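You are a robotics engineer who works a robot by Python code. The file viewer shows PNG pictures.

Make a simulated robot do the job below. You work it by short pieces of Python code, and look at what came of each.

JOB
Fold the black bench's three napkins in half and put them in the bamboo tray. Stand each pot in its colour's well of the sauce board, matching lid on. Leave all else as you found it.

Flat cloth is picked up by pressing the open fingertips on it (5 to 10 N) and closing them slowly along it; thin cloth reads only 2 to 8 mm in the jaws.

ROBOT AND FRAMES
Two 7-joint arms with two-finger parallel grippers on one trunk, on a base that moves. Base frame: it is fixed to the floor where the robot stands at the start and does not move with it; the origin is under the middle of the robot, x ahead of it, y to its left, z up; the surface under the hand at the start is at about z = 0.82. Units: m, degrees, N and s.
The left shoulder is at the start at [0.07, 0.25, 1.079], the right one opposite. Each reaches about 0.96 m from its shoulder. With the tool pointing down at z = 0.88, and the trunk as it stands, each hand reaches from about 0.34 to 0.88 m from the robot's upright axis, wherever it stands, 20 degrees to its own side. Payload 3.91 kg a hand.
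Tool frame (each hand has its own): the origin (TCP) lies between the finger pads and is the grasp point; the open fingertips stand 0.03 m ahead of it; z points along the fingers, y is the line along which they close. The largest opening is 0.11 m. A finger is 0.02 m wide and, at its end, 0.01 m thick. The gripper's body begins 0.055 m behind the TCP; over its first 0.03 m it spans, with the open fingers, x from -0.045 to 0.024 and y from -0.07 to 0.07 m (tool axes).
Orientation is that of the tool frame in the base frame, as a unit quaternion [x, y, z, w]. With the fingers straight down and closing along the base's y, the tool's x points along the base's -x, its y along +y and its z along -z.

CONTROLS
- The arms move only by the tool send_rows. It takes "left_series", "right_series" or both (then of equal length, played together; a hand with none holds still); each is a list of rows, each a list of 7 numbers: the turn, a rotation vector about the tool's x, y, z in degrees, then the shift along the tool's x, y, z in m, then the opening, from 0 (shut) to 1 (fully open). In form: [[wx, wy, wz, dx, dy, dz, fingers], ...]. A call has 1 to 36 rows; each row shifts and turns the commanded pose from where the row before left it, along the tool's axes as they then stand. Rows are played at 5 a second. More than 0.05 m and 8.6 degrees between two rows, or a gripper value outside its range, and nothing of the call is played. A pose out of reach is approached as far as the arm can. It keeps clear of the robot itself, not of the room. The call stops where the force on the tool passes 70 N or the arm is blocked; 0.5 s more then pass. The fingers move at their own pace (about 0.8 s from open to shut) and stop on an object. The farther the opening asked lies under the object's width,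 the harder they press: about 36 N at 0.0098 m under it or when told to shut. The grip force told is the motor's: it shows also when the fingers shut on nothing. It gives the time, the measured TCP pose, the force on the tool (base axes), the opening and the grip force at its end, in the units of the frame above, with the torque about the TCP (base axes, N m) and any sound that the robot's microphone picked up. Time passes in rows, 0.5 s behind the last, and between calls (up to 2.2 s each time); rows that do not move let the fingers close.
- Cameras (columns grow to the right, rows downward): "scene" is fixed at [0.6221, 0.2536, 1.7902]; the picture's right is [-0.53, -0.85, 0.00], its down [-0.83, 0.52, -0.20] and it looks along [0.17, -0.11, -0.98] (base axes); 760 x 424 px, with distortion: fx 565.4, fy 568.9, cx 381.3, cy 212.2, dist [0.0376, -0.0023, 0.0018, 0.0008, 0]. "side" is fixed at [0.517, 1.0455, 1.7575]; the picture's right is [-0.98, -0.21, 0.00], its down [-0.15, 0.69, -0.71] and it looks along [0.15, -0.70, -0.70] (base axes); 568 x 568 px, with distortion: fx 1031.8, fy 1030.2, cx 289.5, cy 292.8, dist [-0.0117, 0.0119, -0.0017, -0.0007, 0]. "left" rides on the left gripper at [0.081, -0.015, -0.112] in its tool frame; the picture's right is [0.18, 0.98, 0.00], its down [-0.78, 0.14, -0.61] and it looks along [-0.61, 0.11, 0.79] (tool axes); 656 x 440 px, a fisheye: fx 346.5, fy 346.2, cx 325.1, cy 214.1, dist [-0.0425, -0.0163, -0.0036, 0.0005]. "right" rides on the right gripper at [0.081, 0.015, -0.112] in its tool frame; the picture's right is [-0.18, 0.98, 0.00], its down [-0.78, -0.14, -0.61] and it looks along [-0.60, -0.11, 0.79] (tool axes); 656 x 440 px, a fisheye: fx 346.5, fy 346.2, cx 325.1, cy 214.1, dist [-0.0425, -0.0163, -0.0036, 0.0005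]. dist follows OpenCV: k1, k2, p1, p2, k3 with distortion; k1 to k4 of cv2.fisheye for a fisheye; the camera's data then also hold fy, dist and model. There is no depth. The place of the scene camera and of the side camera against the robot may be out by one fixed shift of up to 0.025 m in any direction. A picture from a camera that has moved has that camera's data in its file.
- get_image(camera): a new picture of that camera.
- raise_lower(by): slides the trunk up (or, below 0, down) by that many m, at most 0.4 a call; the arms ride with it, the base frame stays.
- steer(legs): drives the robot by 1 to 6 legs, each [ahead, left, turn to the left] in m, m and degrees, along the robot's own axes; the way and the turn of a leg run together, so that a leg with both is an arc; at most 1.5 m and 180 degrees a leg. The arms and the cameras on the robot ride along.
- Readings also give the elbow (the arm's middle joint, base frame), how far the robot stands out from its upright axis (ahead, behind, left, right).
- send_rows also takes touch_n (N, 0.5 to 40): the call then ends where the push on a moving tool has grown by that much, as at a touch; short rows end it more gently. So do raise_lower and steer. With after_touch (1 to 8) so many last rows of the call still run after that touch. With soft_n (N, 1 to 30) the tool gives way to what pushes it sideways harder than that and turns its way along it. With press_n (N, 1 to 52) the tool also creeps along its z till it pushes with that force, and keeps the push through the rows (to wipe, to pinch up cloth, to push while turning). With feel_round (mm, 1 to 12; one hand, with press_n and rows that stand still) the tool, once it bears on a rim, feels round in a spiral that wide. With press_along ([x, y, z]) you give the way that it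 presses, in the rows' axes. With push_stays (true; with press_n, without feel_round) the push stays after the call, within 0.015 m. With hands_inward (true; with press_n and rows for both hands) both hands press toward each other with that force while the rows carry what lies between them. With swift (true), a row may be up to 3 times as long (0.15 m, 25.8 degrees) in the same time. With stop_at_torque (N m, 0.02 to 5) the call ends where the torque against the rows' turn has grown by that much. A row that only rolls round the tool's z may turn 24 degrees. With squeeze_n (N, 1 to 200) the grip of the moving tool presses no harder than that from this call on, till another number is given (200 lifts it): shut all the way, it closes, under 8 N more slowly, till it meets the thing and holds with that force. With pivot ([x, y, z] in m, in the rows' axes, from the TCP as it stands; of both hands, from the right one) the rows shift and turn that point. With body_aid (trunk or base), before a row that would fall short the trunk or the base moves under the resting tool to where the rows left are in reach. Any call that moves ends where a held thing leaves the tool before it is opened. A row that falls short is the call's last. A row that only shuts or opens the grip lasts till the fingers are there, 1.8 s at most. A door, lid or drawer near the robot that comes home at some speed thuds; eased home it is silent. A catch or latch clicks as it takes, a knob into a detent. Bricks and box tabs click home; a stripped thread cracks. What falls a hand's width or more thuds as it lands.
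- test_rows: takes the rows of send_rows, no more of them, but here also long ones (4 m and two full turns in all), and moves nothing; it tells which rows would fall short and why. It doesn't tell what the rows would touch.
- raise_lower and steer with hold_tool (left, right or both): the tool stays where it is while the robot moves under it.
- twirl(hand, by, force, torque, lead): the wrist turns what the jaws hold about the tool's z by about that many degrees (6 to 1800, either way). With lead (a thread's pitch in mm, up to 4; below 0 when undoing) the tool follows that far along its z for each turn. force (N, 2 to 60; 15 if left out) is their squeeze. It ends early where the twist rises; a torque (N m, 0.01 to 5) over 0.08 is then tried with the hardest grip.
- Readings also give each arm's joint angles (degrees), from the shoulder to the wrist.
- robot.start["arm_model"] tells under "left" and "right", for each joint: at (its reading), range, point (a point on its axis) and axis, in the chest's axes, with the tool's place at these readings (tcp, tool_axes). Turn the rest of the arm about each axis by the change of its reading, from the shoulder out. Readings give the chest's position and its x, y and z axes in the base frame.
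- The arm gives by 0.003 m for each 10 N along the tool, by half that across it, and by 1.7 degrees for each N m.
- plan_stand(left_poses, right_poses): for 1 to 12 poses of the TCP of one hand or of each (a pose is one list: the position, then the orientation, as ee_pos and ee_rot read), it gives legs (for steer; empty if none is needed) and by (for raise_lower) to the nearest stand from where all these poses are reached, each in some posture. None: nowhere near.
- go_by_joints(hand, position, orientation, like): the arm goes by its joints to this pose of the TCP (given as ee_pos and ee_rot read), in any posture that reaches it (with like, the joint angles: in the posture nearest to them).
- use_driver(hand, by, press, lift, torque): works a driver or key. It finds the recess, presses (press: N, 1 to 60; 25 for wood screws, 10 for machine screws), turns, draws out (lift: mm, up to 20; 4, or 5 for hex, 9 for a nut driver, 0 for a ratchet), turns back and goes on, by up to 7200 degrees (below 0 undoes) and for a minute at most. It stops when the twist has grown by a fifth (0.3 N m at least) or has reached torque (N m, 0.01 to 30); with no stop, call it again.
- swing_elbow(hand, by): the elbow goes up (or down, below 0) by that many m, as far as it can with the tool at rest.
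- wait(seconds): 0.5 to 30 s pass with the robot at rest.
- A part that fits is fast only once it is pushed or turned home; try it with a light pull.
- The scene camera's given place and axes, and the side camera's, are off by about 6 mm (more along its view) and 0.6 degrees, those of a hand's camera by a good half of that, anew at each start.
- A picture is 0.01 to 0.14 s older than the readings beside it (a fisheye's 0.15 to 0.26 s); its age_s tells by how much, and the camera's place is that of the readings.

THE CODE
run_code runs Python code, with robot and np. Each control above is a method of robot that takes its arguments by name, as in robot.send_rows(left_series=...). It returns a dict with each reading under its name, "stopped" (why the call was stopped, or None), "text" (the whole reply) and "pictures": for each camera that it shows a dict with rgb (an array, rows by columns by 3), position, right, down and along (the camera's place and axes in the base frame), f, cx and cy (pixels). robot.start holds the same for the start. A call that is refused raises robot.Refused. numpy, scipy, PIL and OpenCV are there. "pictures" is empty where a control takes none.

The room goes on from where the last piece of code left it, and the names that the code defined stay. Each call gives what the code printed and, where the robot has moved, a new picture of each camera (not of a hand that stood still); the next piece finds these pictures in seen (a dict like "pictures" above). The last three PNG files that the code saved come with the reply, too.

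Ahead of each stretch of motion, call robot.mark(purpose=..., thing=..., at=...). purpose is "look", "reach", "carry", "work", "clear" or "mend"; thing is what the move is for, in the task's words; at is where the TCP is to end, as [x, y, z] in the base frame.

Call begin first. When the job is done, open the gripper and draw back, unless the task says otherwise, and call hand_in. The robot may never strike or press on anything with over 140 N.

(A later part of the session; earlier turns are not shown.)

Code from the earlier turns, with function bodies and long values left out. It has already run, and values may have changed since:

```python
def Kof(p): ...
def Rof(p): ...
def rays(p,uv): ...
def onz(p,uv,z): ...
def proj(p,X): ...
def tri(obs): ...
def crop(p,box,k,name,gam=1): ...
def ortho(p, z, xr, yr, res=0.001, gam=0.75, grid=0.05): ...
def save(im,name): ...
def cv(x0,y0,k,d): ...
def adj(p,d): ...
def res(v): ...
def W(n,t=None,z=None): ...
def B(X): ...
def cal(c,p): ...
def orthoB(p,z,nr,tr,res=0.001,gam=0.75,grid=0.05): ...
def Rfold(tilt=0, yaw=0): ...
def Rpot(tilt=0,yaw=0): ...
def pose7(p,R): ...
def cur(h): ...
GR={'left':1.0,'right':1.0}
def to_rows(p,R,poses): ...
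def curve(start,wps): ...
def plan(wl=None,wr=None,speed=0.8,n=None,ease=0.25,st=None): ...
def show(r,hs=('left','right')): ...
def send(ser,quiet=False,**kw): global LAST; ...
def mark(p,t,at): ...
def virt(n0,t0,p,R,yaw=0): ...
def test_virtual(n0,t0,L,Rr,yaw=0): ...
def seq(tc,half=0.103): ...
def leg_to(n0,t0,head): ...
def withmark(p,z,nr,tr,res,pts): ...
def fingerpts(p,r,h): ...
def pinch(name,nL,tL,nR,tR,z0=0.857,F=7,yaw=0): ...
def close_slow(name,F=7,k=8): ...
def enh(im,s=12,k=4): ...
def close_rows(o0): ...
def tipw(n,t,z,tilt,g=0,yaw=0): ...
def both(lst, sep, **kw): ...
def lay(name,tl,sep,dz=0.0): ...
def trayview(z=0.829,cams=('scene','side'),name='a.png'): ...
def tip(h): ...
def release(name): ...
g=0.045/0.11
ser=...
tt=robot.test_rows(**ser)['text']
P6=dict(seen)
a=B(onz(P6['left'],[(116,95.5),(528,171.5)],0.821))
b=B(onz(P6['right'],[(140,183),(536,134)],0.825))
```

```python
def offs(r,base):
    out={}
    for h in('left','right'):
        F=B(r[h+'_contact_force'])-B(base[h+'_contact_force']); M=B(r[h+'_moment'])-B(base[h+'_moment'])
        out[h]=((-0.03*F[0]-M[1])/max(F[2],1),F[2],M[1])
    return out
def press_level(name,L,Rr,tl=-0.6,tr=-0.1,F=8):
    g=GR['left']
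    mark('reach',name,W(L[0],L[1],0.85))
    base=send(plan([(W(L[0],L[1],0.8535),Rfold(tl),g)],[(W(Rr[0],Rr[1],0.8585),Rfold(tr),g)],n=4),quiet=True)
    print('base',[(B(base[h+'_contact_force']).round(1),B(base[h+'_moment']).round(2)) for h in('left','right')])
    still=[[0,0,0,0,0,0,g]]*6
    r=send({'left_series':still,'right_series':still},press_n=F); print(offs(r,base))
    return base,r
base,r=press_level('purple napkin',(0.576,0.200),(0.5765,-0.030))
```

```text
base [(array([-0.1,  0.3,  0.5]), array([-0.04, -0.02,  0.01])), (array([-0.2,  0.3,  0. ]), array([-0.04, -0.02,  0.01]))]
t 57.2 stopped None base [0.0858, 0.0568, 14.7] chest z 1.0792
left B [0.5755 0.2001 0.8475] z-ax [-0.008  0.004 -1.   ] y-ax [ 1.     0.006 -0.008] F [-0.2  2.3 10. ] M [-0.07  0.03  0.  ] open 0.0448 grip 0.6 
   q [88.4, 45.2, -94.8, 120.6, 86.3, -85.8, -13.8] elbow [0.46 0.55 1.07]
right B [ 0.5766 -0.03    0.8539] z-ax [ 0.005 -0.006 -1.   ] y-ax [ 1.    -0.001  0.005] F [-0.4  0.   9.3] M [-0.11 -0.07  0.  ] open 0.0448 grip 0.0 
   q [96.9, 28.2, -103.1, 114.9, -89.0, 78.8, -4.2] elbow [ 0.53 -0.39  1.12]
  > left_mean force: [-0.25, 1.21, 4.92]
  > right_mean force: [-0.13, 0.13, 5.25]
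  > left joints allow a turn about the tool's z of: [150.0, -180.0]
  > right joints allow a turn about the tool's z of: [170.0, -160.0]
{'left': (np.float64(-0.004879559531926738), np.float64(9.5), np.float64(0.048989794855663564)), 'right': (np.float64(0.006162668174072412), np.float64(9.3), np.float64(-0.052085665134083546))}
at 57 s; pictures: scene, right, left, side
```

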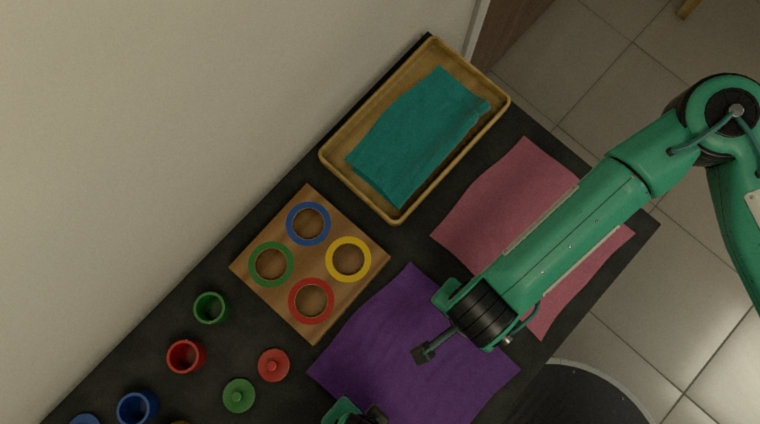

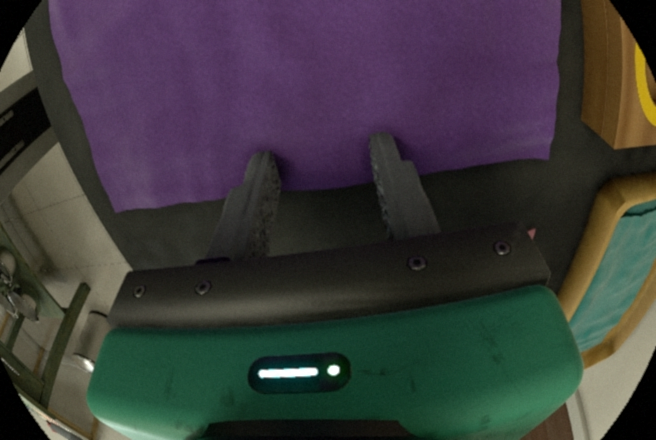

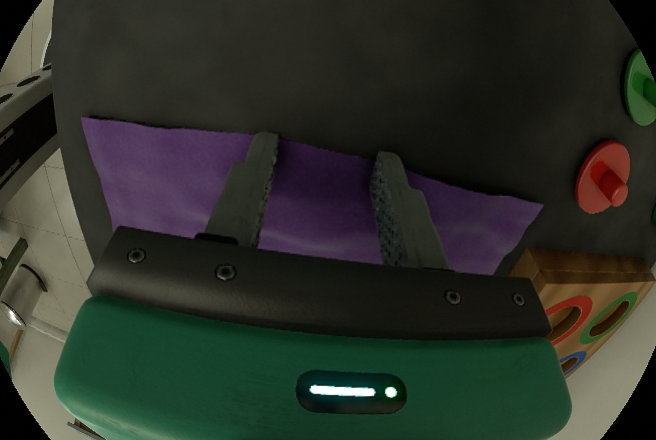

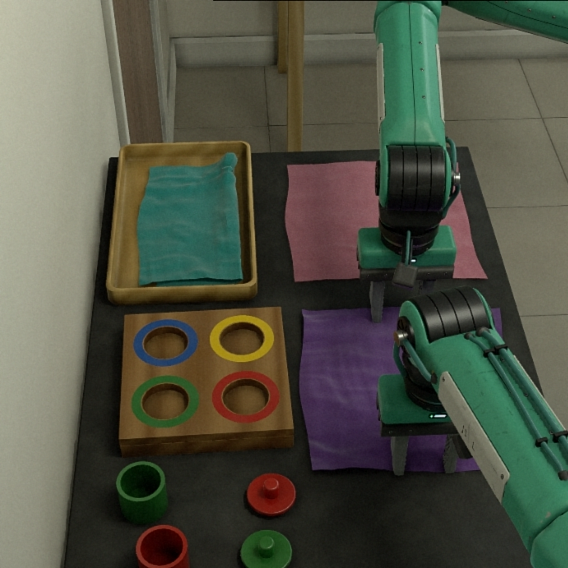

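```python
mark('work','purple napkin',cur('left')[0])
rows=close_rows(0.045)[:-1]
r=send({'left_series':rows,'right_series':rows},press_n=8)
```

```text
t 64.7 stopped None base [0.0858, 0.0568, 14.7] chest z 1.0791
left B [0.5753 0.1996 0.8475] z-ax [-0.008  0.001 -1.   ] y-ax [ 1.     0.004 -0.008] F [-3.2  1.  10.1] M [-0.04  0.06  0.01] open 0.0019 grip 28.2 
   q [88.2, 45.2, -94.5, 120.7, 86.3, -85.8, -14.0] elbow [0.46 0.55 1.07]
right B [ 0.5756 -0.03    0.8542] z-ax [ 0.005 -0.006 -1.   ] y-ax [ 1.    -0.001  0.005] F [-0.4  0.3  5.7] M [-0.06 -0.04 -0.01] open 0.0084 grip 4.7 
   q [96.8, 28.2, -103.0, 115.0, -89.1, 78.9, -4.1] elbow [ 0.53 -0.39  1.12]
  > left joints allow a turn about the tool's z of: [150.0, -180.0]
  > right joints allow a turn about the tool's z of: [170.0, -160.0]
at 65 s; pictures: scene, right, left, side
```

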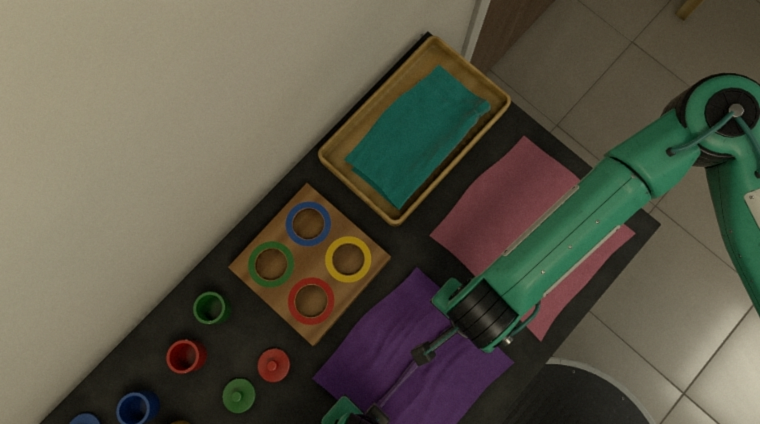

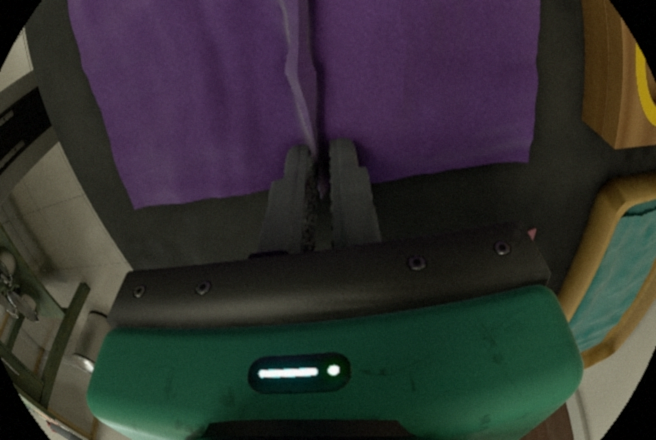

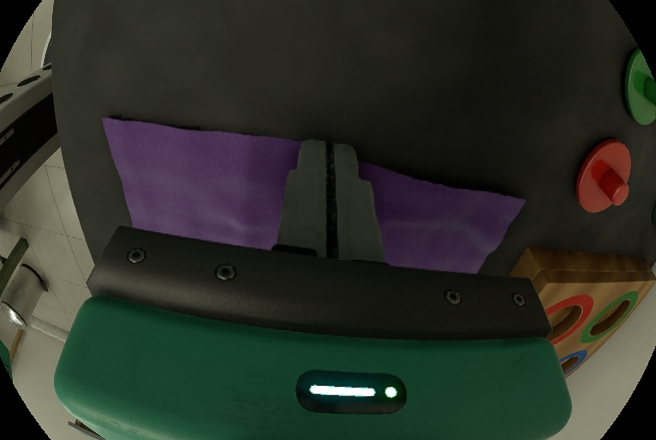

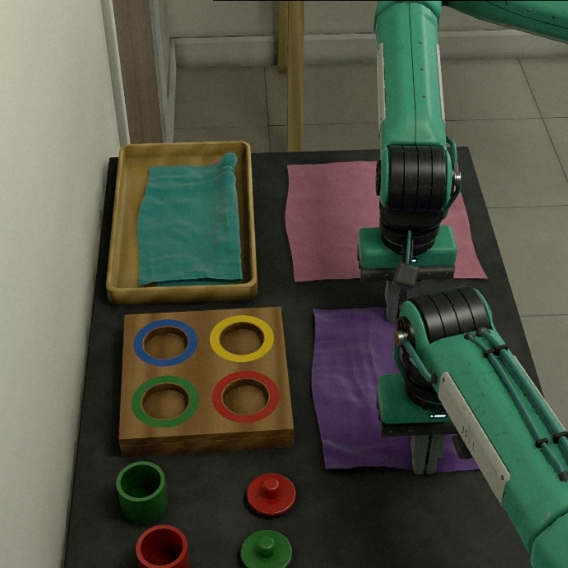

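```python
print(B(onz(seen['left'],[(102,117),(526,200)],0.820))[:,0]-tip('left')[0], B(onz(seen['right'],[(136,209),(529,162)],0.825))[:,0]-tip('right')[0])
def lift(name,dn=0.005,dt=-0.01):
    (nl,tl,zl),(nr,tr,zr)=B(cur('left')[0]),B(cur('right')[0])
    ser=plan([(W(nl,tl,0.95),Rfold(),0),(W(nl+dn,tl+dt,1.005),Rfold(),0)],[(W(nr,tr,0.957),Rfold(),0),(W(nr+dn,tr+dt,1.012),Rfold(),0)],speed=0.45)
    for k in ser: ser[k]=[[0,0,0,0,0,0,0.0]]*2+ser[k]
    mark('work',name,W(nl+dn,tl+dt,1.005))
    return send(ser)
r=lift('purple napkin')
```

```text
[-0.117   0.1136] [-0.1108  0.1089]
t 67.7 stopped None base [0.0858, 0.0568, 14.7] chest z 1.0791
left B [0.5807 0.1898 1.0013] z-ax [-0.008  0.004 -1.   ] y-ax [ 1.     0.005 -0.008] F [-0.1  0.   0.2] M [-0.04 -0.02  0.  ] open 0.0019 grip 28.0 
   q [101.6, 42.8, -85.2, 117.3, 103.6, -97.5, -13.9] elbow [0.47 0.54 1.14]
right B [ 0.5823 -0.0412  1.0093] z-ax [-0.004 -0.001 -1.   ] y-ax [ 1.    -0.001 -0.004] F [-0.1  0.5 -0.2] M [-0.05 -0.01 -0.01] open 0.002 grip 25.4 
   q [108.7, 30.5, -92.5, 112.0, -72.4, 90.4, -8.9] elbow [ 0.5  -0.4   1.19]
  > left joints allow a turn about the tool's z of: [160.0, -190.0]
  > right joints allow a turn about the tool's z of: [210.0, -160.0]
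at 68 s; pictures: scene, right, left, side
```

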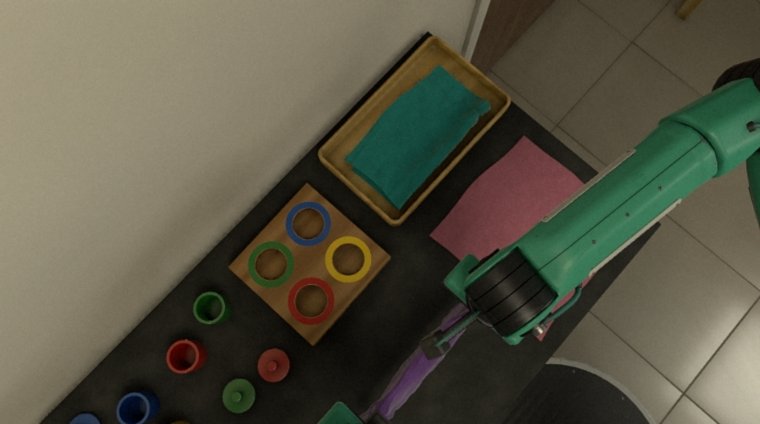

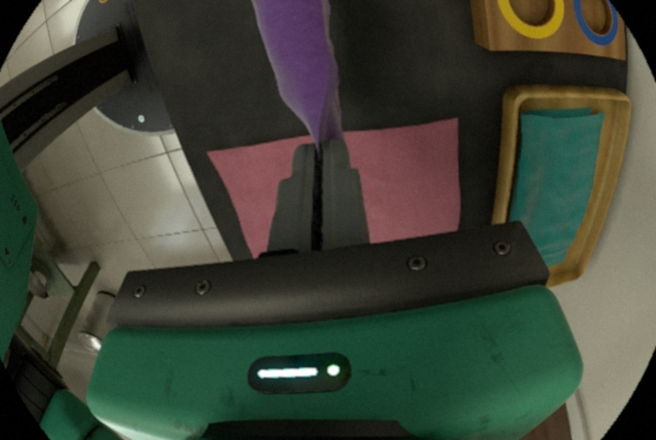

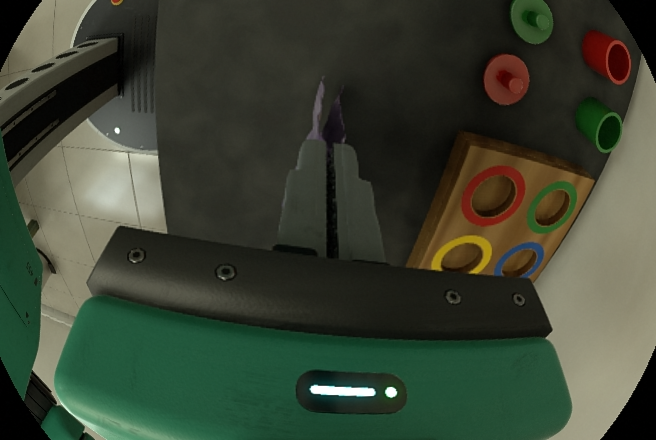

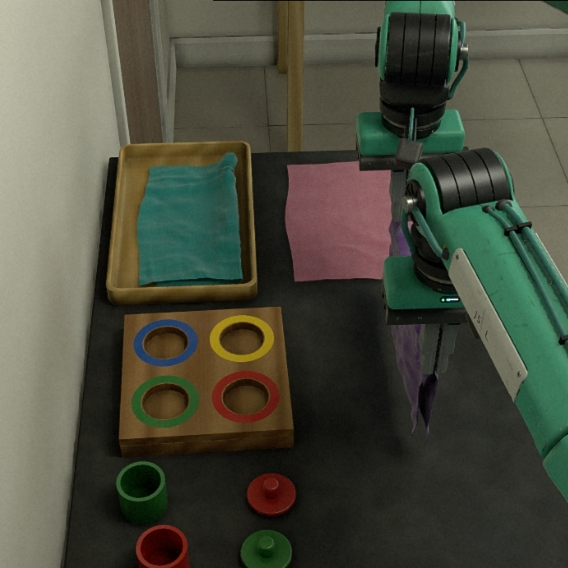

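```python
SEP=0.230; DZR=0.008
ser=both([(0.69,0.03,0.992,14,0),(0.81,-0.078,0.992,28,0),(0.897,-0.096,0.972,35,0)],SEP,speed=0.7)
tt=robot.test_rows(**ser)['text']; print(len(ser['left_series']),tt)
if tt.startswith('every'):
    mark('carry','purple napkin',tipw(0.897,-0.096,0.972,35)[0]); r=send(ser)
```

```text
17 every row is in reach
t 72.4 stopped None base [0.0858, 0.0568, 14.7] chest z 1.0785
left B [ 0.8788 -0.0975  0.9994] z-ax [ 0.581 -0.001 -0.814] y-ax [ 0.814 -0.002  0.581] F [-0.3 -0.1 -0.8] M [ 0.01 -0.05  0.01] open 0.002 grip 28.5 
   q [100.2, -7.1, -95.2, 52.2, 70.5, -73.3, -26.6] elbow [0.56 0.21 1.15]
right B [ 0.8801 -0.3254  1.002 ] z-ax [ 0.573  0.006 -0.819] y-ax [0.819 0.002 0.573] F [ 0.7  1.  -0.2] M [-0.09  0.09 -0.07] open 0.0021 grip 26.1 
   q [101.5, 48.2, -95.8, 80.4, -102.5, 64.3, -54.4] elbow [ 0.44 -0.5   1.13]
  > left joints allow a turn about the tool's z of: [140.0, -210.0]
  > right joints allow a turn about the tool's z of: [230.0, -110.0]
at 72 s; pictures: scene, right, left, side
```

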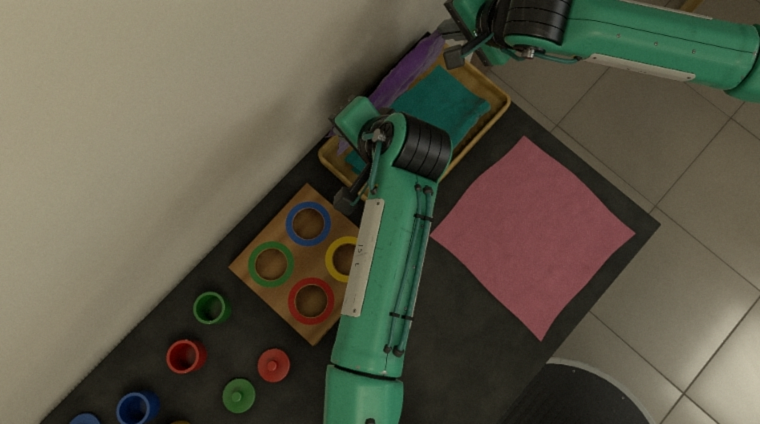

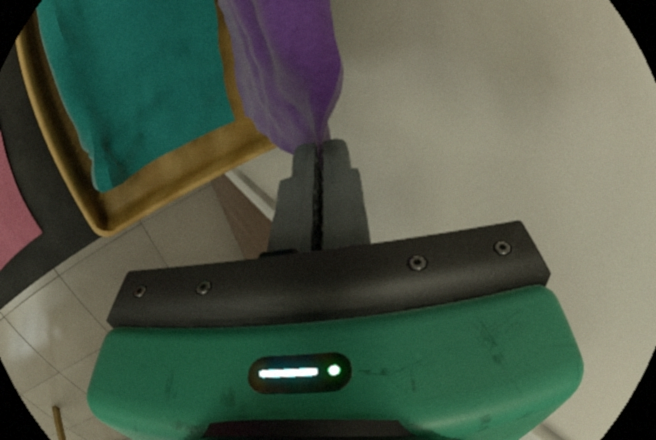

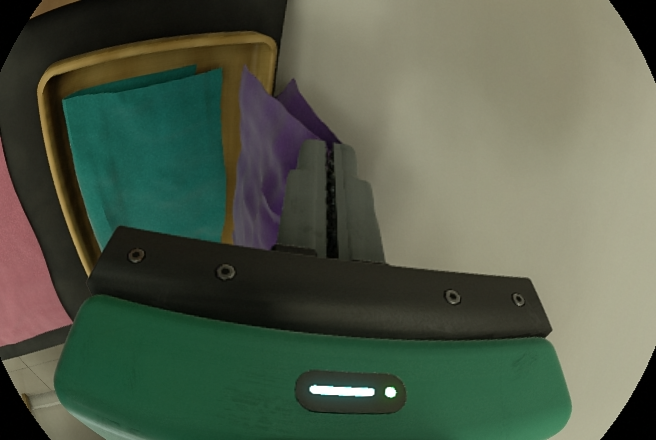

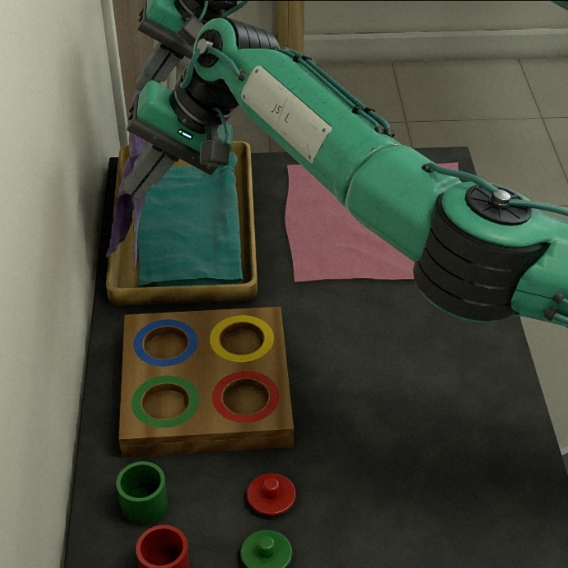

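```python
p=robot.get_image(camera='side')['pictures']['side']; pl=robot.get_image(camera='left')['pictures']['left']
crop(p,(80,100,220,310),5,'a.png',0.5); crop(pl,(180,10,400,260),4,'c.png',0.6)
print(B(tri([(pl,(294,77)),(cal('side',p),(108.5,257))])[0]),B(tri([(pl,(245,65)),(cal('side',p),(133,268))])[0]))
```

```text
[ 0.9308 -0.0826  0.8854] [ 0.9007 -0.0767  0.8707]
at 73 s; pictures: a.png, c.png
```

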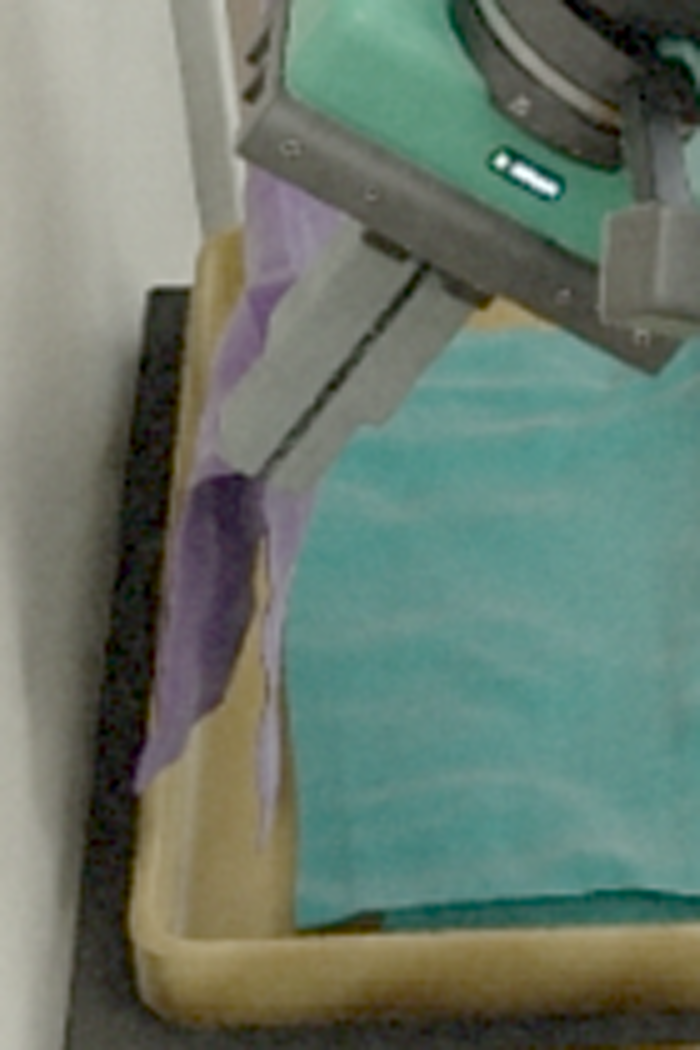

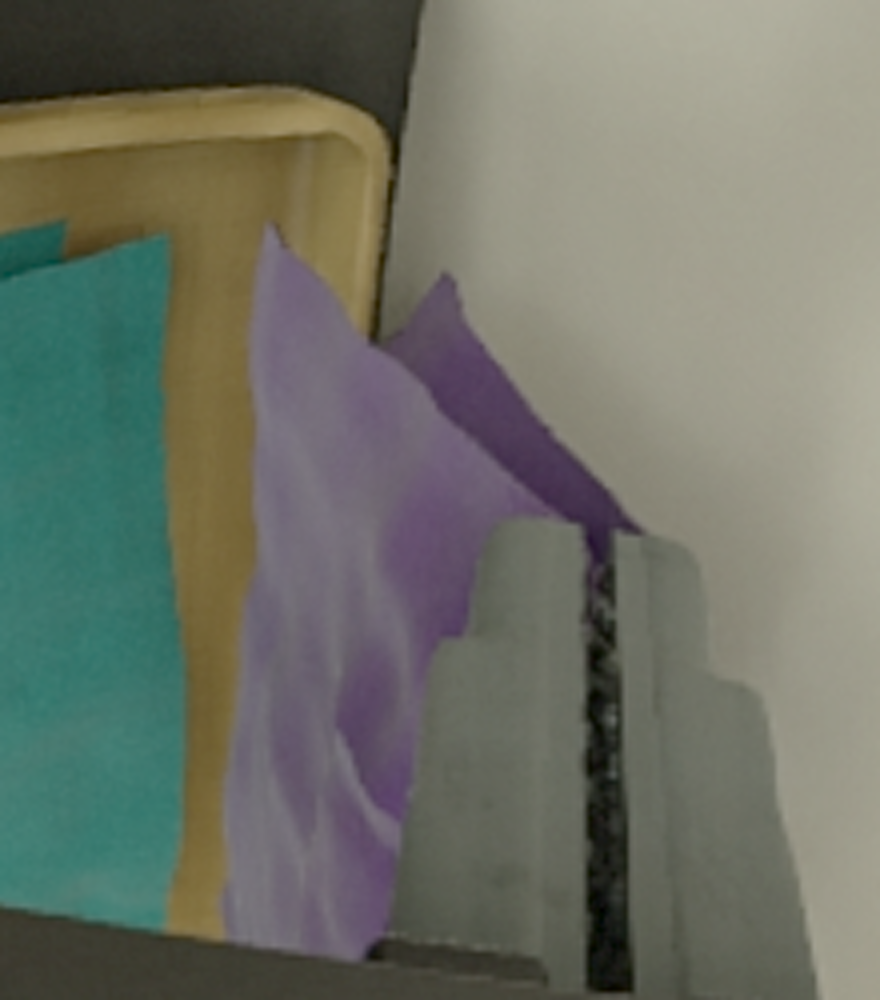

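```python
def lay2(name,tl,sep,dz,n0=0.889):
    lst=[(n0,tl,0.938+dz,35,0),(n0-0.013,tl,0.913+dz,35,0),(0.850,tl,0.881+dz,34,0),(0.820,tl,0.855+dz,31,0),(0.797,tl,0.841+dz,23,0)]
    wl=[tipw(*a) for a in lst]; wr=[tipw(n+0.003,t-sep,z+DZR,a,g) for n,t,z,a,g in lst]
    ser=plan(wl,wr,speed=0.32)
    tt=robot.test_rows(**ser)['text']; print(len(ser['left_series']),tt)
    if not tt.startswith('every'): return
    wl=[tipw(0.781,tl,0.828+dz,12)]; wr=[tipw(0.786,tl-sep,0.836+dz,12)]
    mark('carry',name,wl[0][0]); r=send(ser,quiet=True)
    if r['stopped']: show(r); return r
    return send(plan(wl,wr,n=4),touch_n=4)
r=lay2('purple napkin',-0.098,SEP,0.004)
```

```text
16 every row is in reach
t 78.0 stopped None base [0.0858, 0.0568, 14.7] chest z 1.0783
left B [ 0.7744 -0.098   0.8616] z-ax [ 0.206 -0.001 -0.979] y-ax [ 0.979 -0.004  0.206] F [-0.4 -0.2  0. ] M [-0.05 -0.07 -0.01] open 0.0019 grip 27.8 
   q [89.9, -3.8, -94.5, 62.7, 80.7, -81.1, -22.2] elbow [0.56 0.23 1.08]
right B [ 0.7801 -0.3277  0.8693] z-ax [ 0.208  0.004 -0.978] y-ax [ 0.978 -0.003  0.208] F [0.6 0.8 0.7] M [-0.03  0.04 -0.01] open 0.0021 grip 25.7 
   q [95.6, 52.5, -101.2, 88.5, -93.6, 73.3, -53.1] elbow [ 0.42 -0.52  1.1 ]
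  > left joints allow a turn about the tool's z of: [150.0, -200.0]
  > right joints allow a turn about the tool's z of: [220.0, -110.0]
at 78 s; pictures: scene, right, left, side
```

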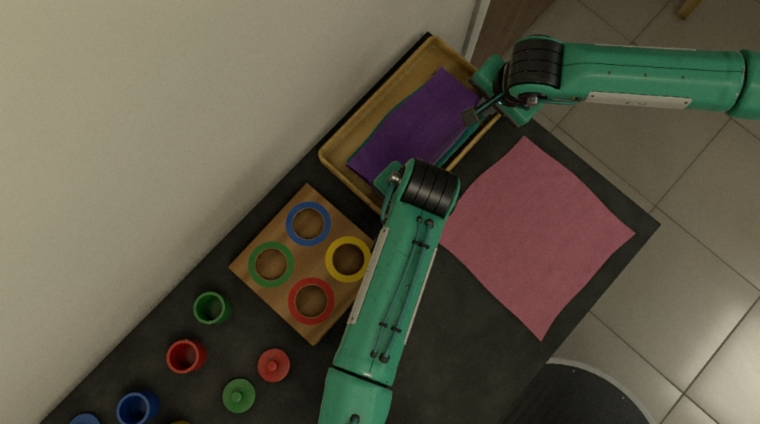

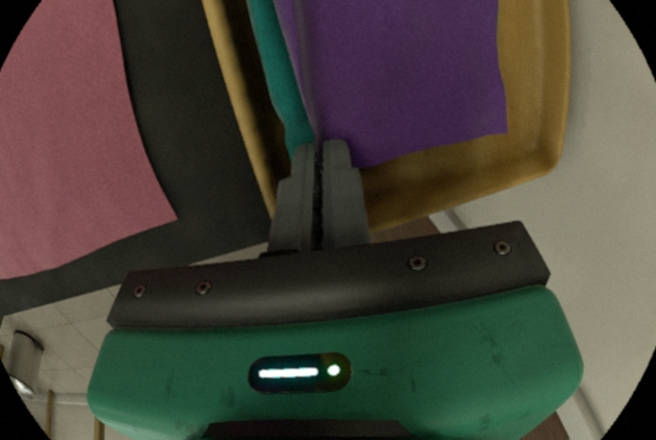

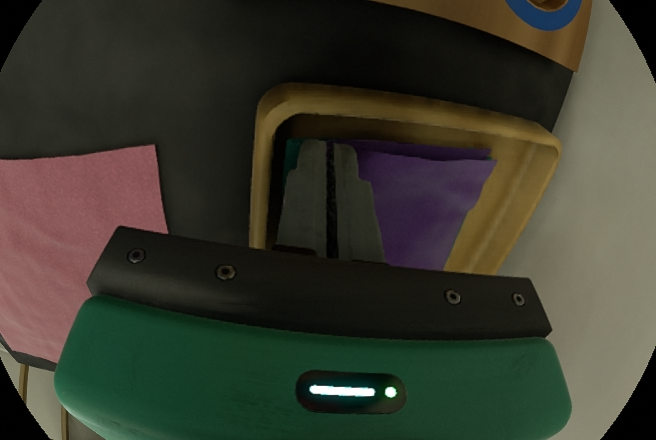

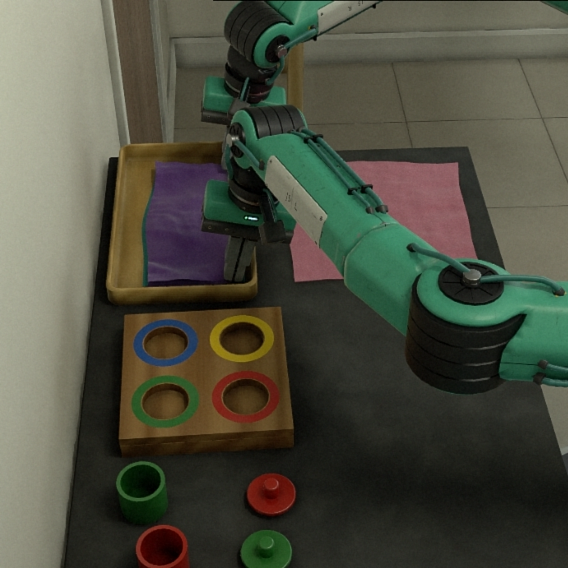

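```python
r=release('purple napkin')
```

```text
t 80.1 stopped None base [0.0858, 0.0568, 14.7] chest z 1.078
left B [ 0.7684 -0.0944  0.9345] z-ax [ 0.002  0.001 -1.   ] y-ax [1.    0.005 0.002] F [-0.   0.2  0. ] M [-0.01 -0.01  0.  ] open 0.0449 grip 0.0 
   q [94.0, -6.2, -88.5, 53.7, 92.3, -92.9, -29.5] elbow [0.56 0.22 1.11]
right B [ 0.7736 -0.3236  0.9419] z-ax [-0.002 -0.001 -1.   ] y-ax [ 1.    -0.001 -0.002] F [0.  0.4 0. ] M [-0.07 -0.01  0.  ] open 0.045 grip 0.0 
   q [100.9, 47.8, -98.7, 80.5, -82.9, 90.6, -58.0] elbow [ 0.44 -0.5   1.13]
  > left joints allow a turn about the tool's z of: [140.0, -200.0]
  > right joints allow a turn about the tool's z of: [230.0, -110.0]
at 80 s; pictures: scene, right, left, side
```

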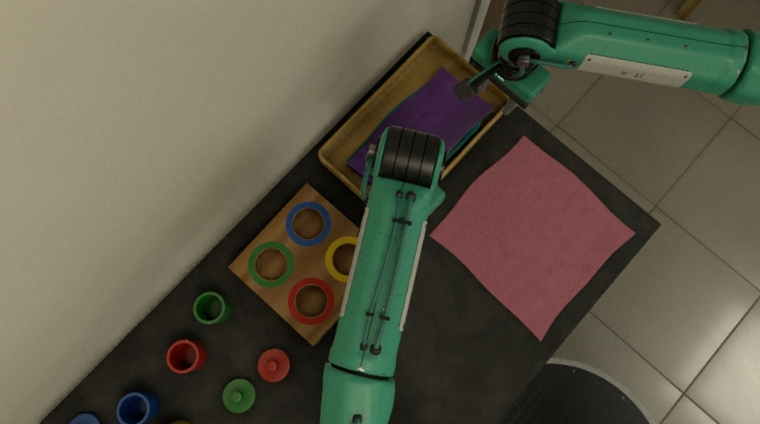

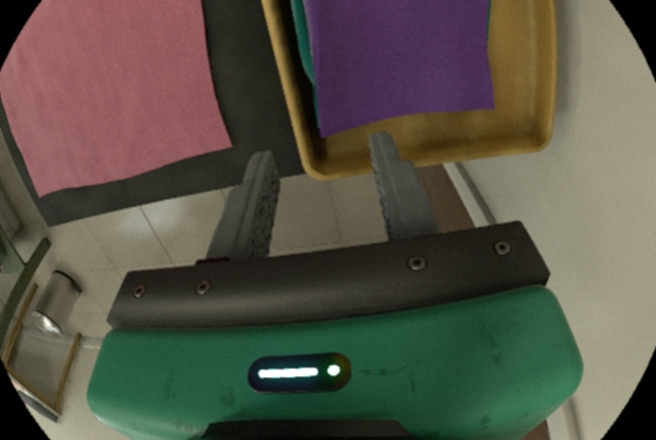

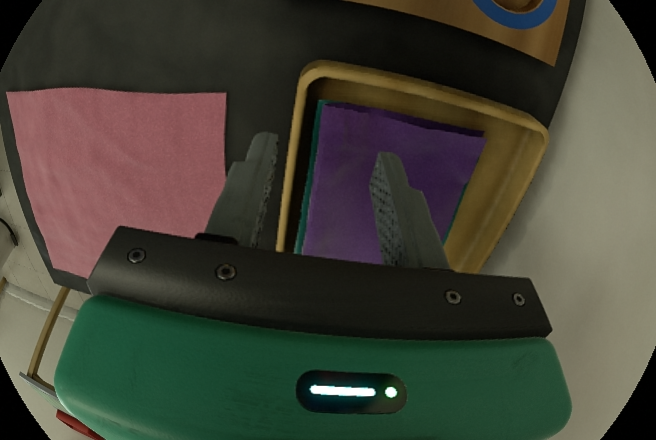

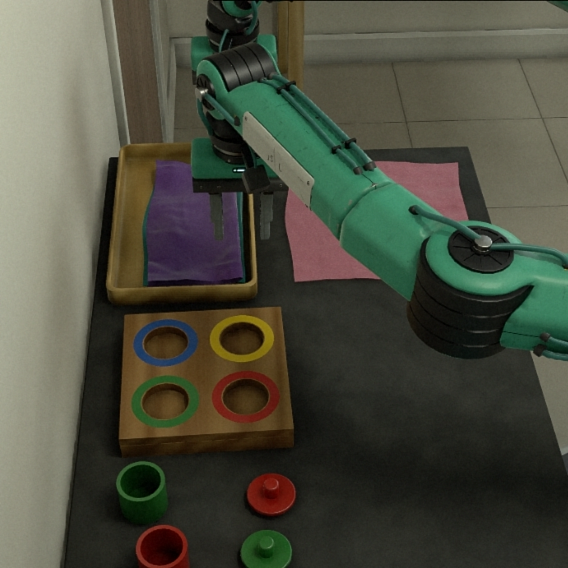

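```python
g=0.045/0.11
ser=plan([(W(0.66,-0.099,0.92),Rfold(-0.3),g),(W(0.577,-0.103,0.878),Rfold(-0.6),g)],[(W(0.665,-0.331,0.927),Rfold(),g),(W(0.577,-0.335,0.884),Rfold(),g)],speed=0.8)
tt=robot.test_rows(**ser)['text']; print(len(ser['left_series']),tt)
if tt.startswith('every'):
    mark('reach','pink napkin',W(0.577,-0.103,0.85)); r=send(ser)
```

```text
7 every row is in reach
t 82.0 stopped None base [0.0858, 0.0568, 14.7] chest z 1.0781
left B [ 0.5771 -0.1026  0.8776] z-ax [-0.007  0.002 -1.   ] y-ax [ 1.    -0.004 -0.007] F [ 0.  -0.2  0.4] M [0.03 0.   0.  ] open 0.0449 grip 0.1 
   q [90.0, 1.1, -91.2, 93.1, 90.1, -88.8, 1.9] elbow [0.57 0.27 1.08]
right B [ 0.5768 -0.3353  0.884 ] z-ax [ 0.  0. -1.] y-ax [ 1.    -0.001  0.   ] F [0.2 0.5 0. ] M [-0.07  0.03  0.  ] open 0.045 grip 0.0 
   q [100.1, 71.7, -102.0, 119.6, -88.6, 86.3, -42.6] elbow [ 0.31 -0.59  1.1 ]
  > left joints allow a turn about the tool's z of: [170.0, -170.0]
  > right joints allow a turn about the tool's z of: [210.0, -130.0]
at 82 s; pictures: scene, right, left, side
```

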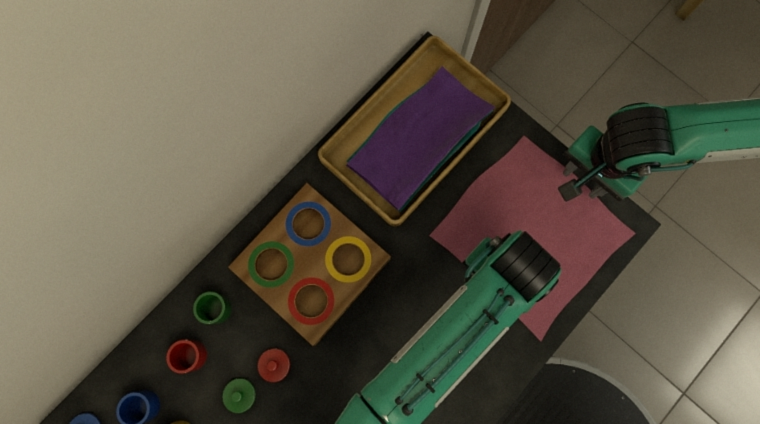

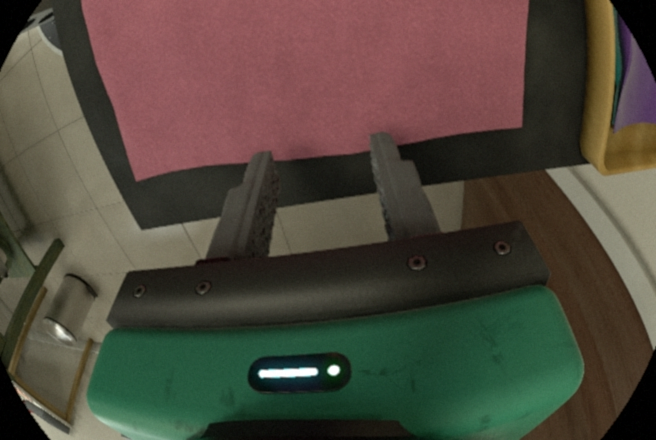

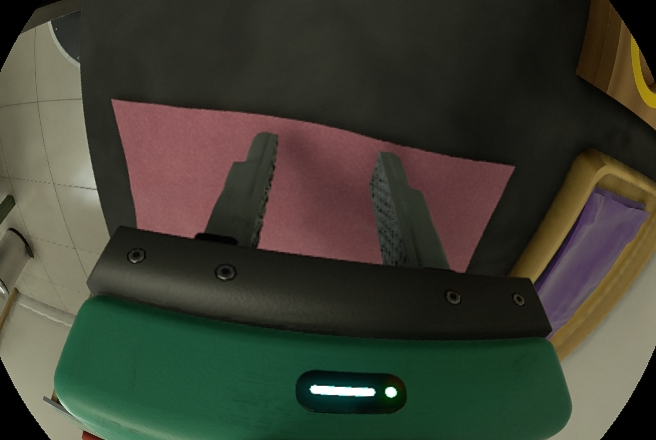

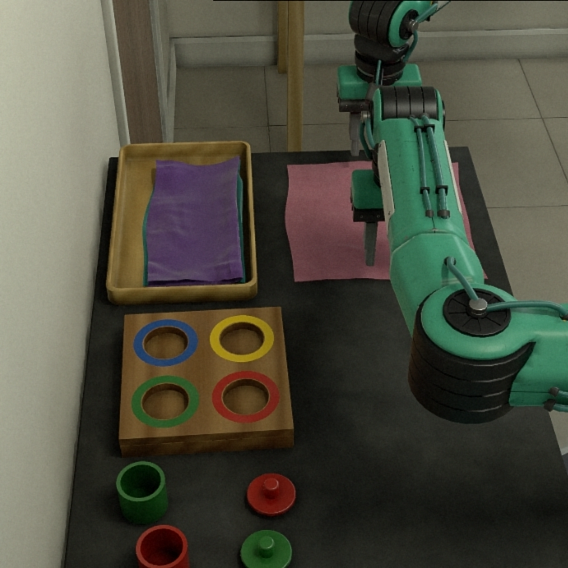

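```python
P7=dict(seen)
trayview(0.834)
crop(seen['side'],(100,130,270,310),6,'b.png',0.6)
a=B(onz(P7['left'],[(111,98.5),(515.5,166.5)],0.820)); b=B(onz(P7['right'],[(135,180.5),(522.5,127)],0.825)); print(a,a.mean(0),b,b.mean(0))
save(np.hstack([withmark(P7['left'],0.820,(0.42,0.74),(-0.24,-0.03),0.0005,[(0.577,-0.103)]),withmark(P7['right'],0.825,(0.42,0.74),(-0.40,-0.19),0.0005,[(0.577,-0.335)])]),'c.png')
```

```text
[[ 0.4466 -0.0892  0.82  ]
 [ 0.6964 -0.0922  0.82  ]] [ 0.5715 -0.0907  0.82  ] [[ 0.4504 -0.3355  0.825 ]
 [ 0.6965 -0.3408  0.825 ]] [ 0.5735 -0.3381  0.825 ]
at 82 s; pictures: a.png, b.png, c.png
```

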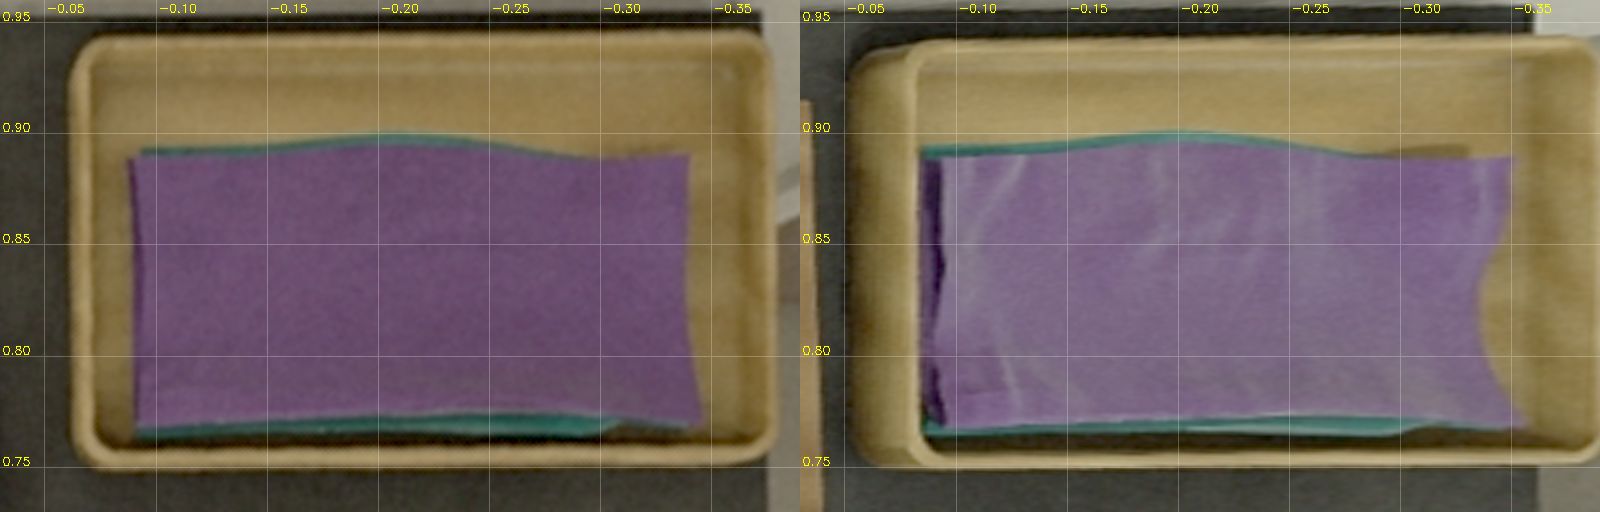

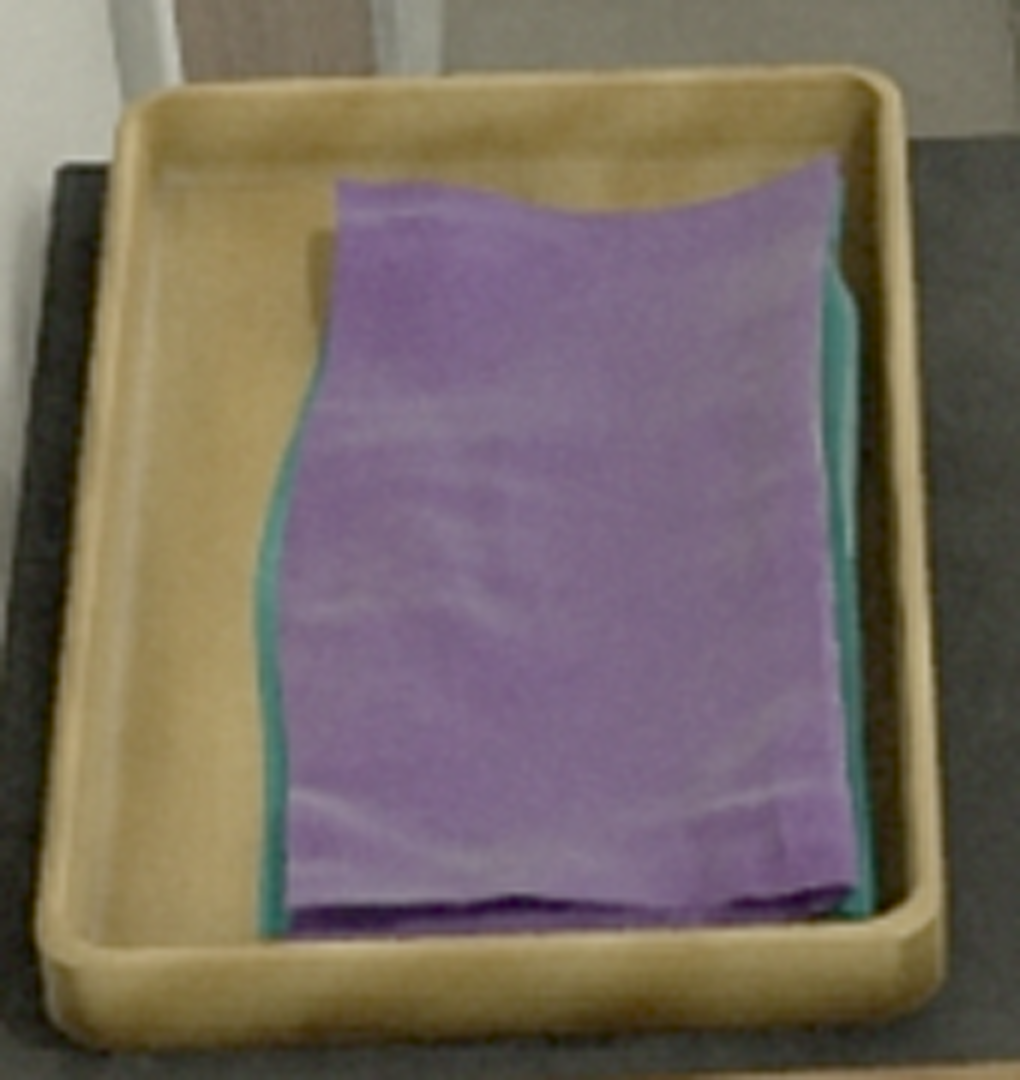

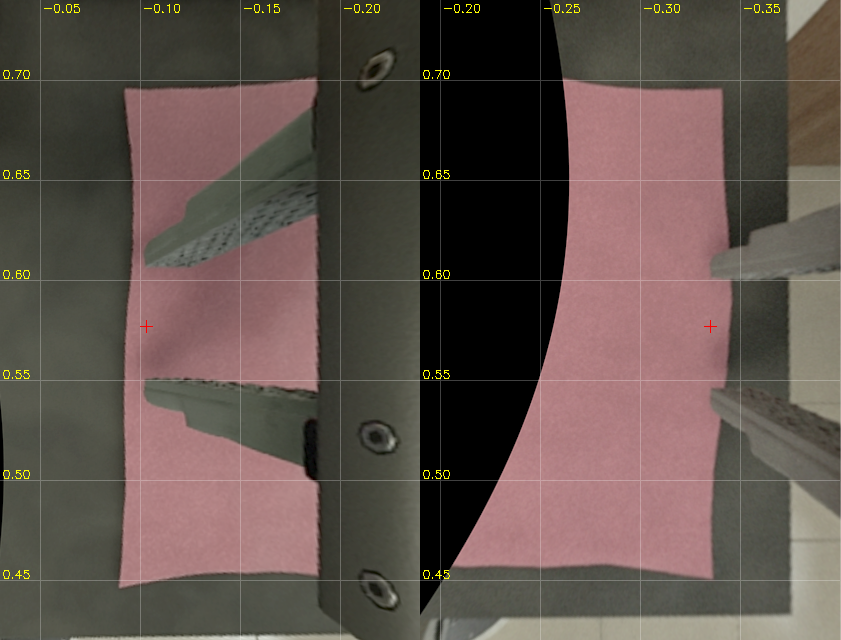

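```python
base,r=press_level('pink napkin',(0.5745,-0.102),(0.576,-0.332))
o=offs(r,base)
if all(abs(o[h][0])<0.013 and 5<o[h][1]<12 for h in o):
    mark('work','pink napkin',cur('left')[0])
    rows=close_rows(0.045)[:-1]
    r=send({'left_series':rows,'right_series':rows},press_n=8)
```

```text
base [(array([-0.3,  0.5,  0.2]), array([-0.06, -0.03,  0.  ])), (array([ 0.1,  0.3, -0.1]), array([-0.05,  0.  ,  0.  ]))]
t 84.8 stopped None base [0.0858, 0.0568, 14.7] chest z 1.0781
left B [ 0.574  -0.1027  0.8474] z-ax [-0.012 -0.004 -1.   ] y-ax [ 1.     0.005 -0.012] F [-0.1  1.7  7.7] M [-0.1  -0.1  -0.01] open 0.045 grip 0.5 
   q [87.3, 1.2, -92.9, 93.0, 87.7, -86.9, 2.4] elbow [0.57 0.27 1.06]
right B [ 0.5766 -0.3324  0.8541] z-ax [ 0.002 -0.003 -1.   ] y-ax [ 1.    -0.002  0.002] F [ 0.3 -1.9  8.2] M [-0.15 -0.01 -0.01] open 0.0451 grip 0.5 
   q [96.7, 71.0, -103.0, 119.4, -91.8, 83.1, -41.9] elbow [ 0.31 -0.59  1.09]
  > left_mean force: [0.24, 0.71, 4.9]
  > right_mean force: [1.06, -0.76, 5.14]
  > left joints allow a turn about the tool's z of: [170.0, -170.0]
  > right joints allow a turn about the tool's z of: [210.0, -130.0]
{'left': (np.float64(0.0087570636075002), np.float64(7.5), np.float64(-0.07209768520107504)), 'right': (np.float64(0.001020084217211691), np.float64(8.299999999999999), np.float64(-0.015343318992335868))}
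t 87.6 stopped None base [0.0858, 0.0568, 14.7] chest z 1.078
left B [ 0.5744 -0.1024  0.8473] z-ax [-0.011 -0.009 -1.   ] y-ax [ 1.     0.004 -0.011] F [ 1.5 -1.2  7. ] M [-0.12 -0.1   0.01] open 0.0019 grip 33.9 
   q [87.2, 1.3, -92.8, 93.2, 87.5, -86.8, 2.4] elbow [0.57 0.27 1.06]
right B [ 0.5763 -0.332   0.8541] z-ax [ 0.004 -0.002 -1.   ] y-ax [1.    0.008 0.004] F [-0.3  1.4  7.4] M [-0.05 -0.01  0.  ] open 0.0019 grip 36.1 
   q [96.5, 71.2, -102.8, 119.6, -91.8, 83.1, -42.3] elbow [ 0.31 -0.59  1.09]
  > left joints allow a turn about the tool's z of: [170.0, -170.0]
  > right joints allow a turn about the tool's z of: [210.0, -130.0]
at 88 s; pictures: scene, right, left, side
```

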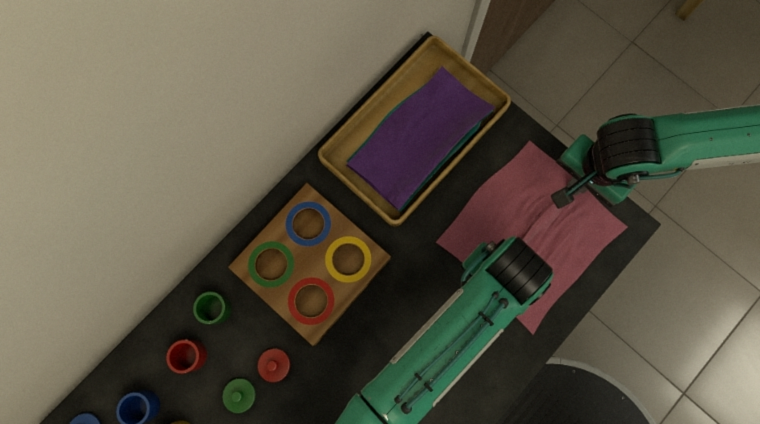

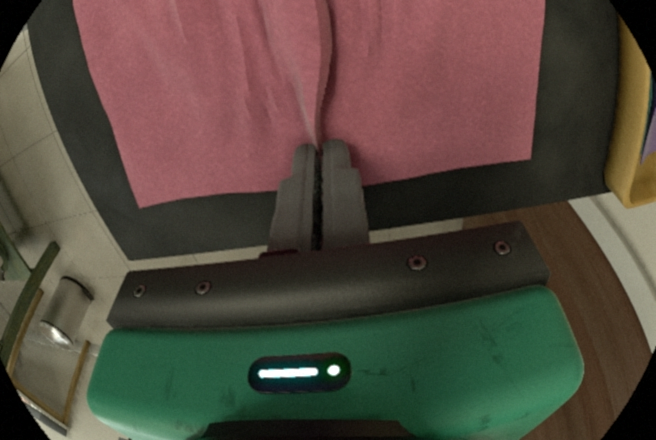

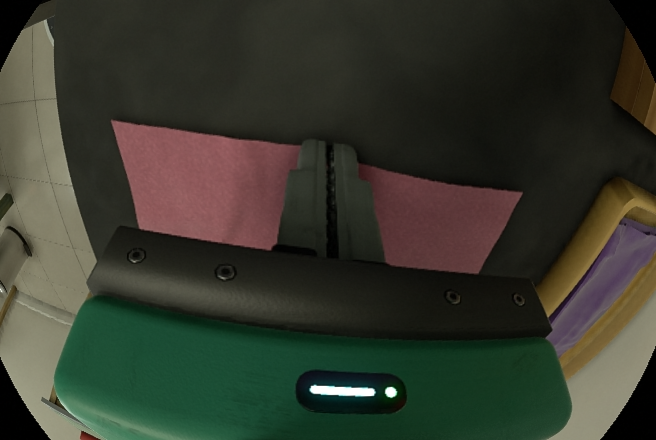

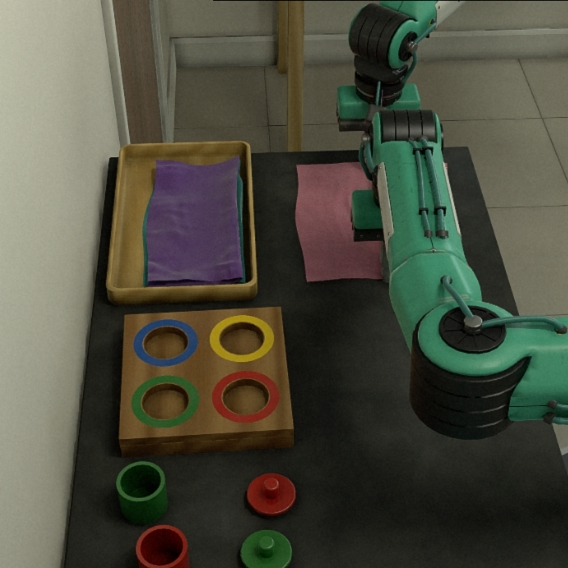

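```python
print(B(onz(seen['left'],[(111,120),(523,193)],0.820))[:,0]-tip('left')[0], B(onz(seen['right'],[(140,208),(531,158)],0.825))[:,0]-tip('right')[0])
SEP=0.230
ser=both([(0.575,-0.102,0.87,0,0),(0.578,-0.102,0.935,1,0),(0.62,-0.101,0.98,7,0),(0.72,-0.099,0.996,18,0),(0.82,-0.098,0.994,29,0),(0.894,-0.098,0.977,35,0)],SEP,speed=0.5,ease=0.25)
tt=robot.test_rows(**ser)['text']; print(len(ser['left_series']),tt)
if tt.startswith('every'):
    k=10
    mark('work','pink napkin',tipw(0.894,-0.098,0.977,35)[0]); r=send(ser)
```

```text
[-0.1107  0.1089] [-0.1074  0.1102]
24 every row is in reach
t 92.9 stopped None base [0.0858, 0.0568, 14.7] chest z 1.079
left B [ 0.8774 -0.0988  0.9979] z-ax [ 0.572  0.001 -0.82 ] y-ax [ 0.82  -0.008  0.572] F [-1.  -2.1 -0.8] M [-0.04 -0.11 -0.02] open 0.0019 grip 33.0 
   q [99.0, -7.4, -93.2, 51.7, 68.7, -74.8, -27.5] elbow [0.56 0.21 1.14]
right B [ 0.8776 -0.3288  1.0038] z-ax [ 0.567  0.001 -0.824] y-ax [ 0.824 -0.002  0.567] F [ 0.5  3.1 -0.1] M [-0.05  0.08 -0.04] open 0.0019 grip 36.4 
   q [100.7, 48.5, -94.2, 80.5, -103.0, 65.8, -54.7] elbow [ 0.44 -0.5   1.13]
  > left joints allow a turn about the tool's z of: [140.0, -210.0]
  > right joints allow a turn about the tool's z of: [230.0, -110.0]
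at 93 s; pictures: scene, right, left, side
```

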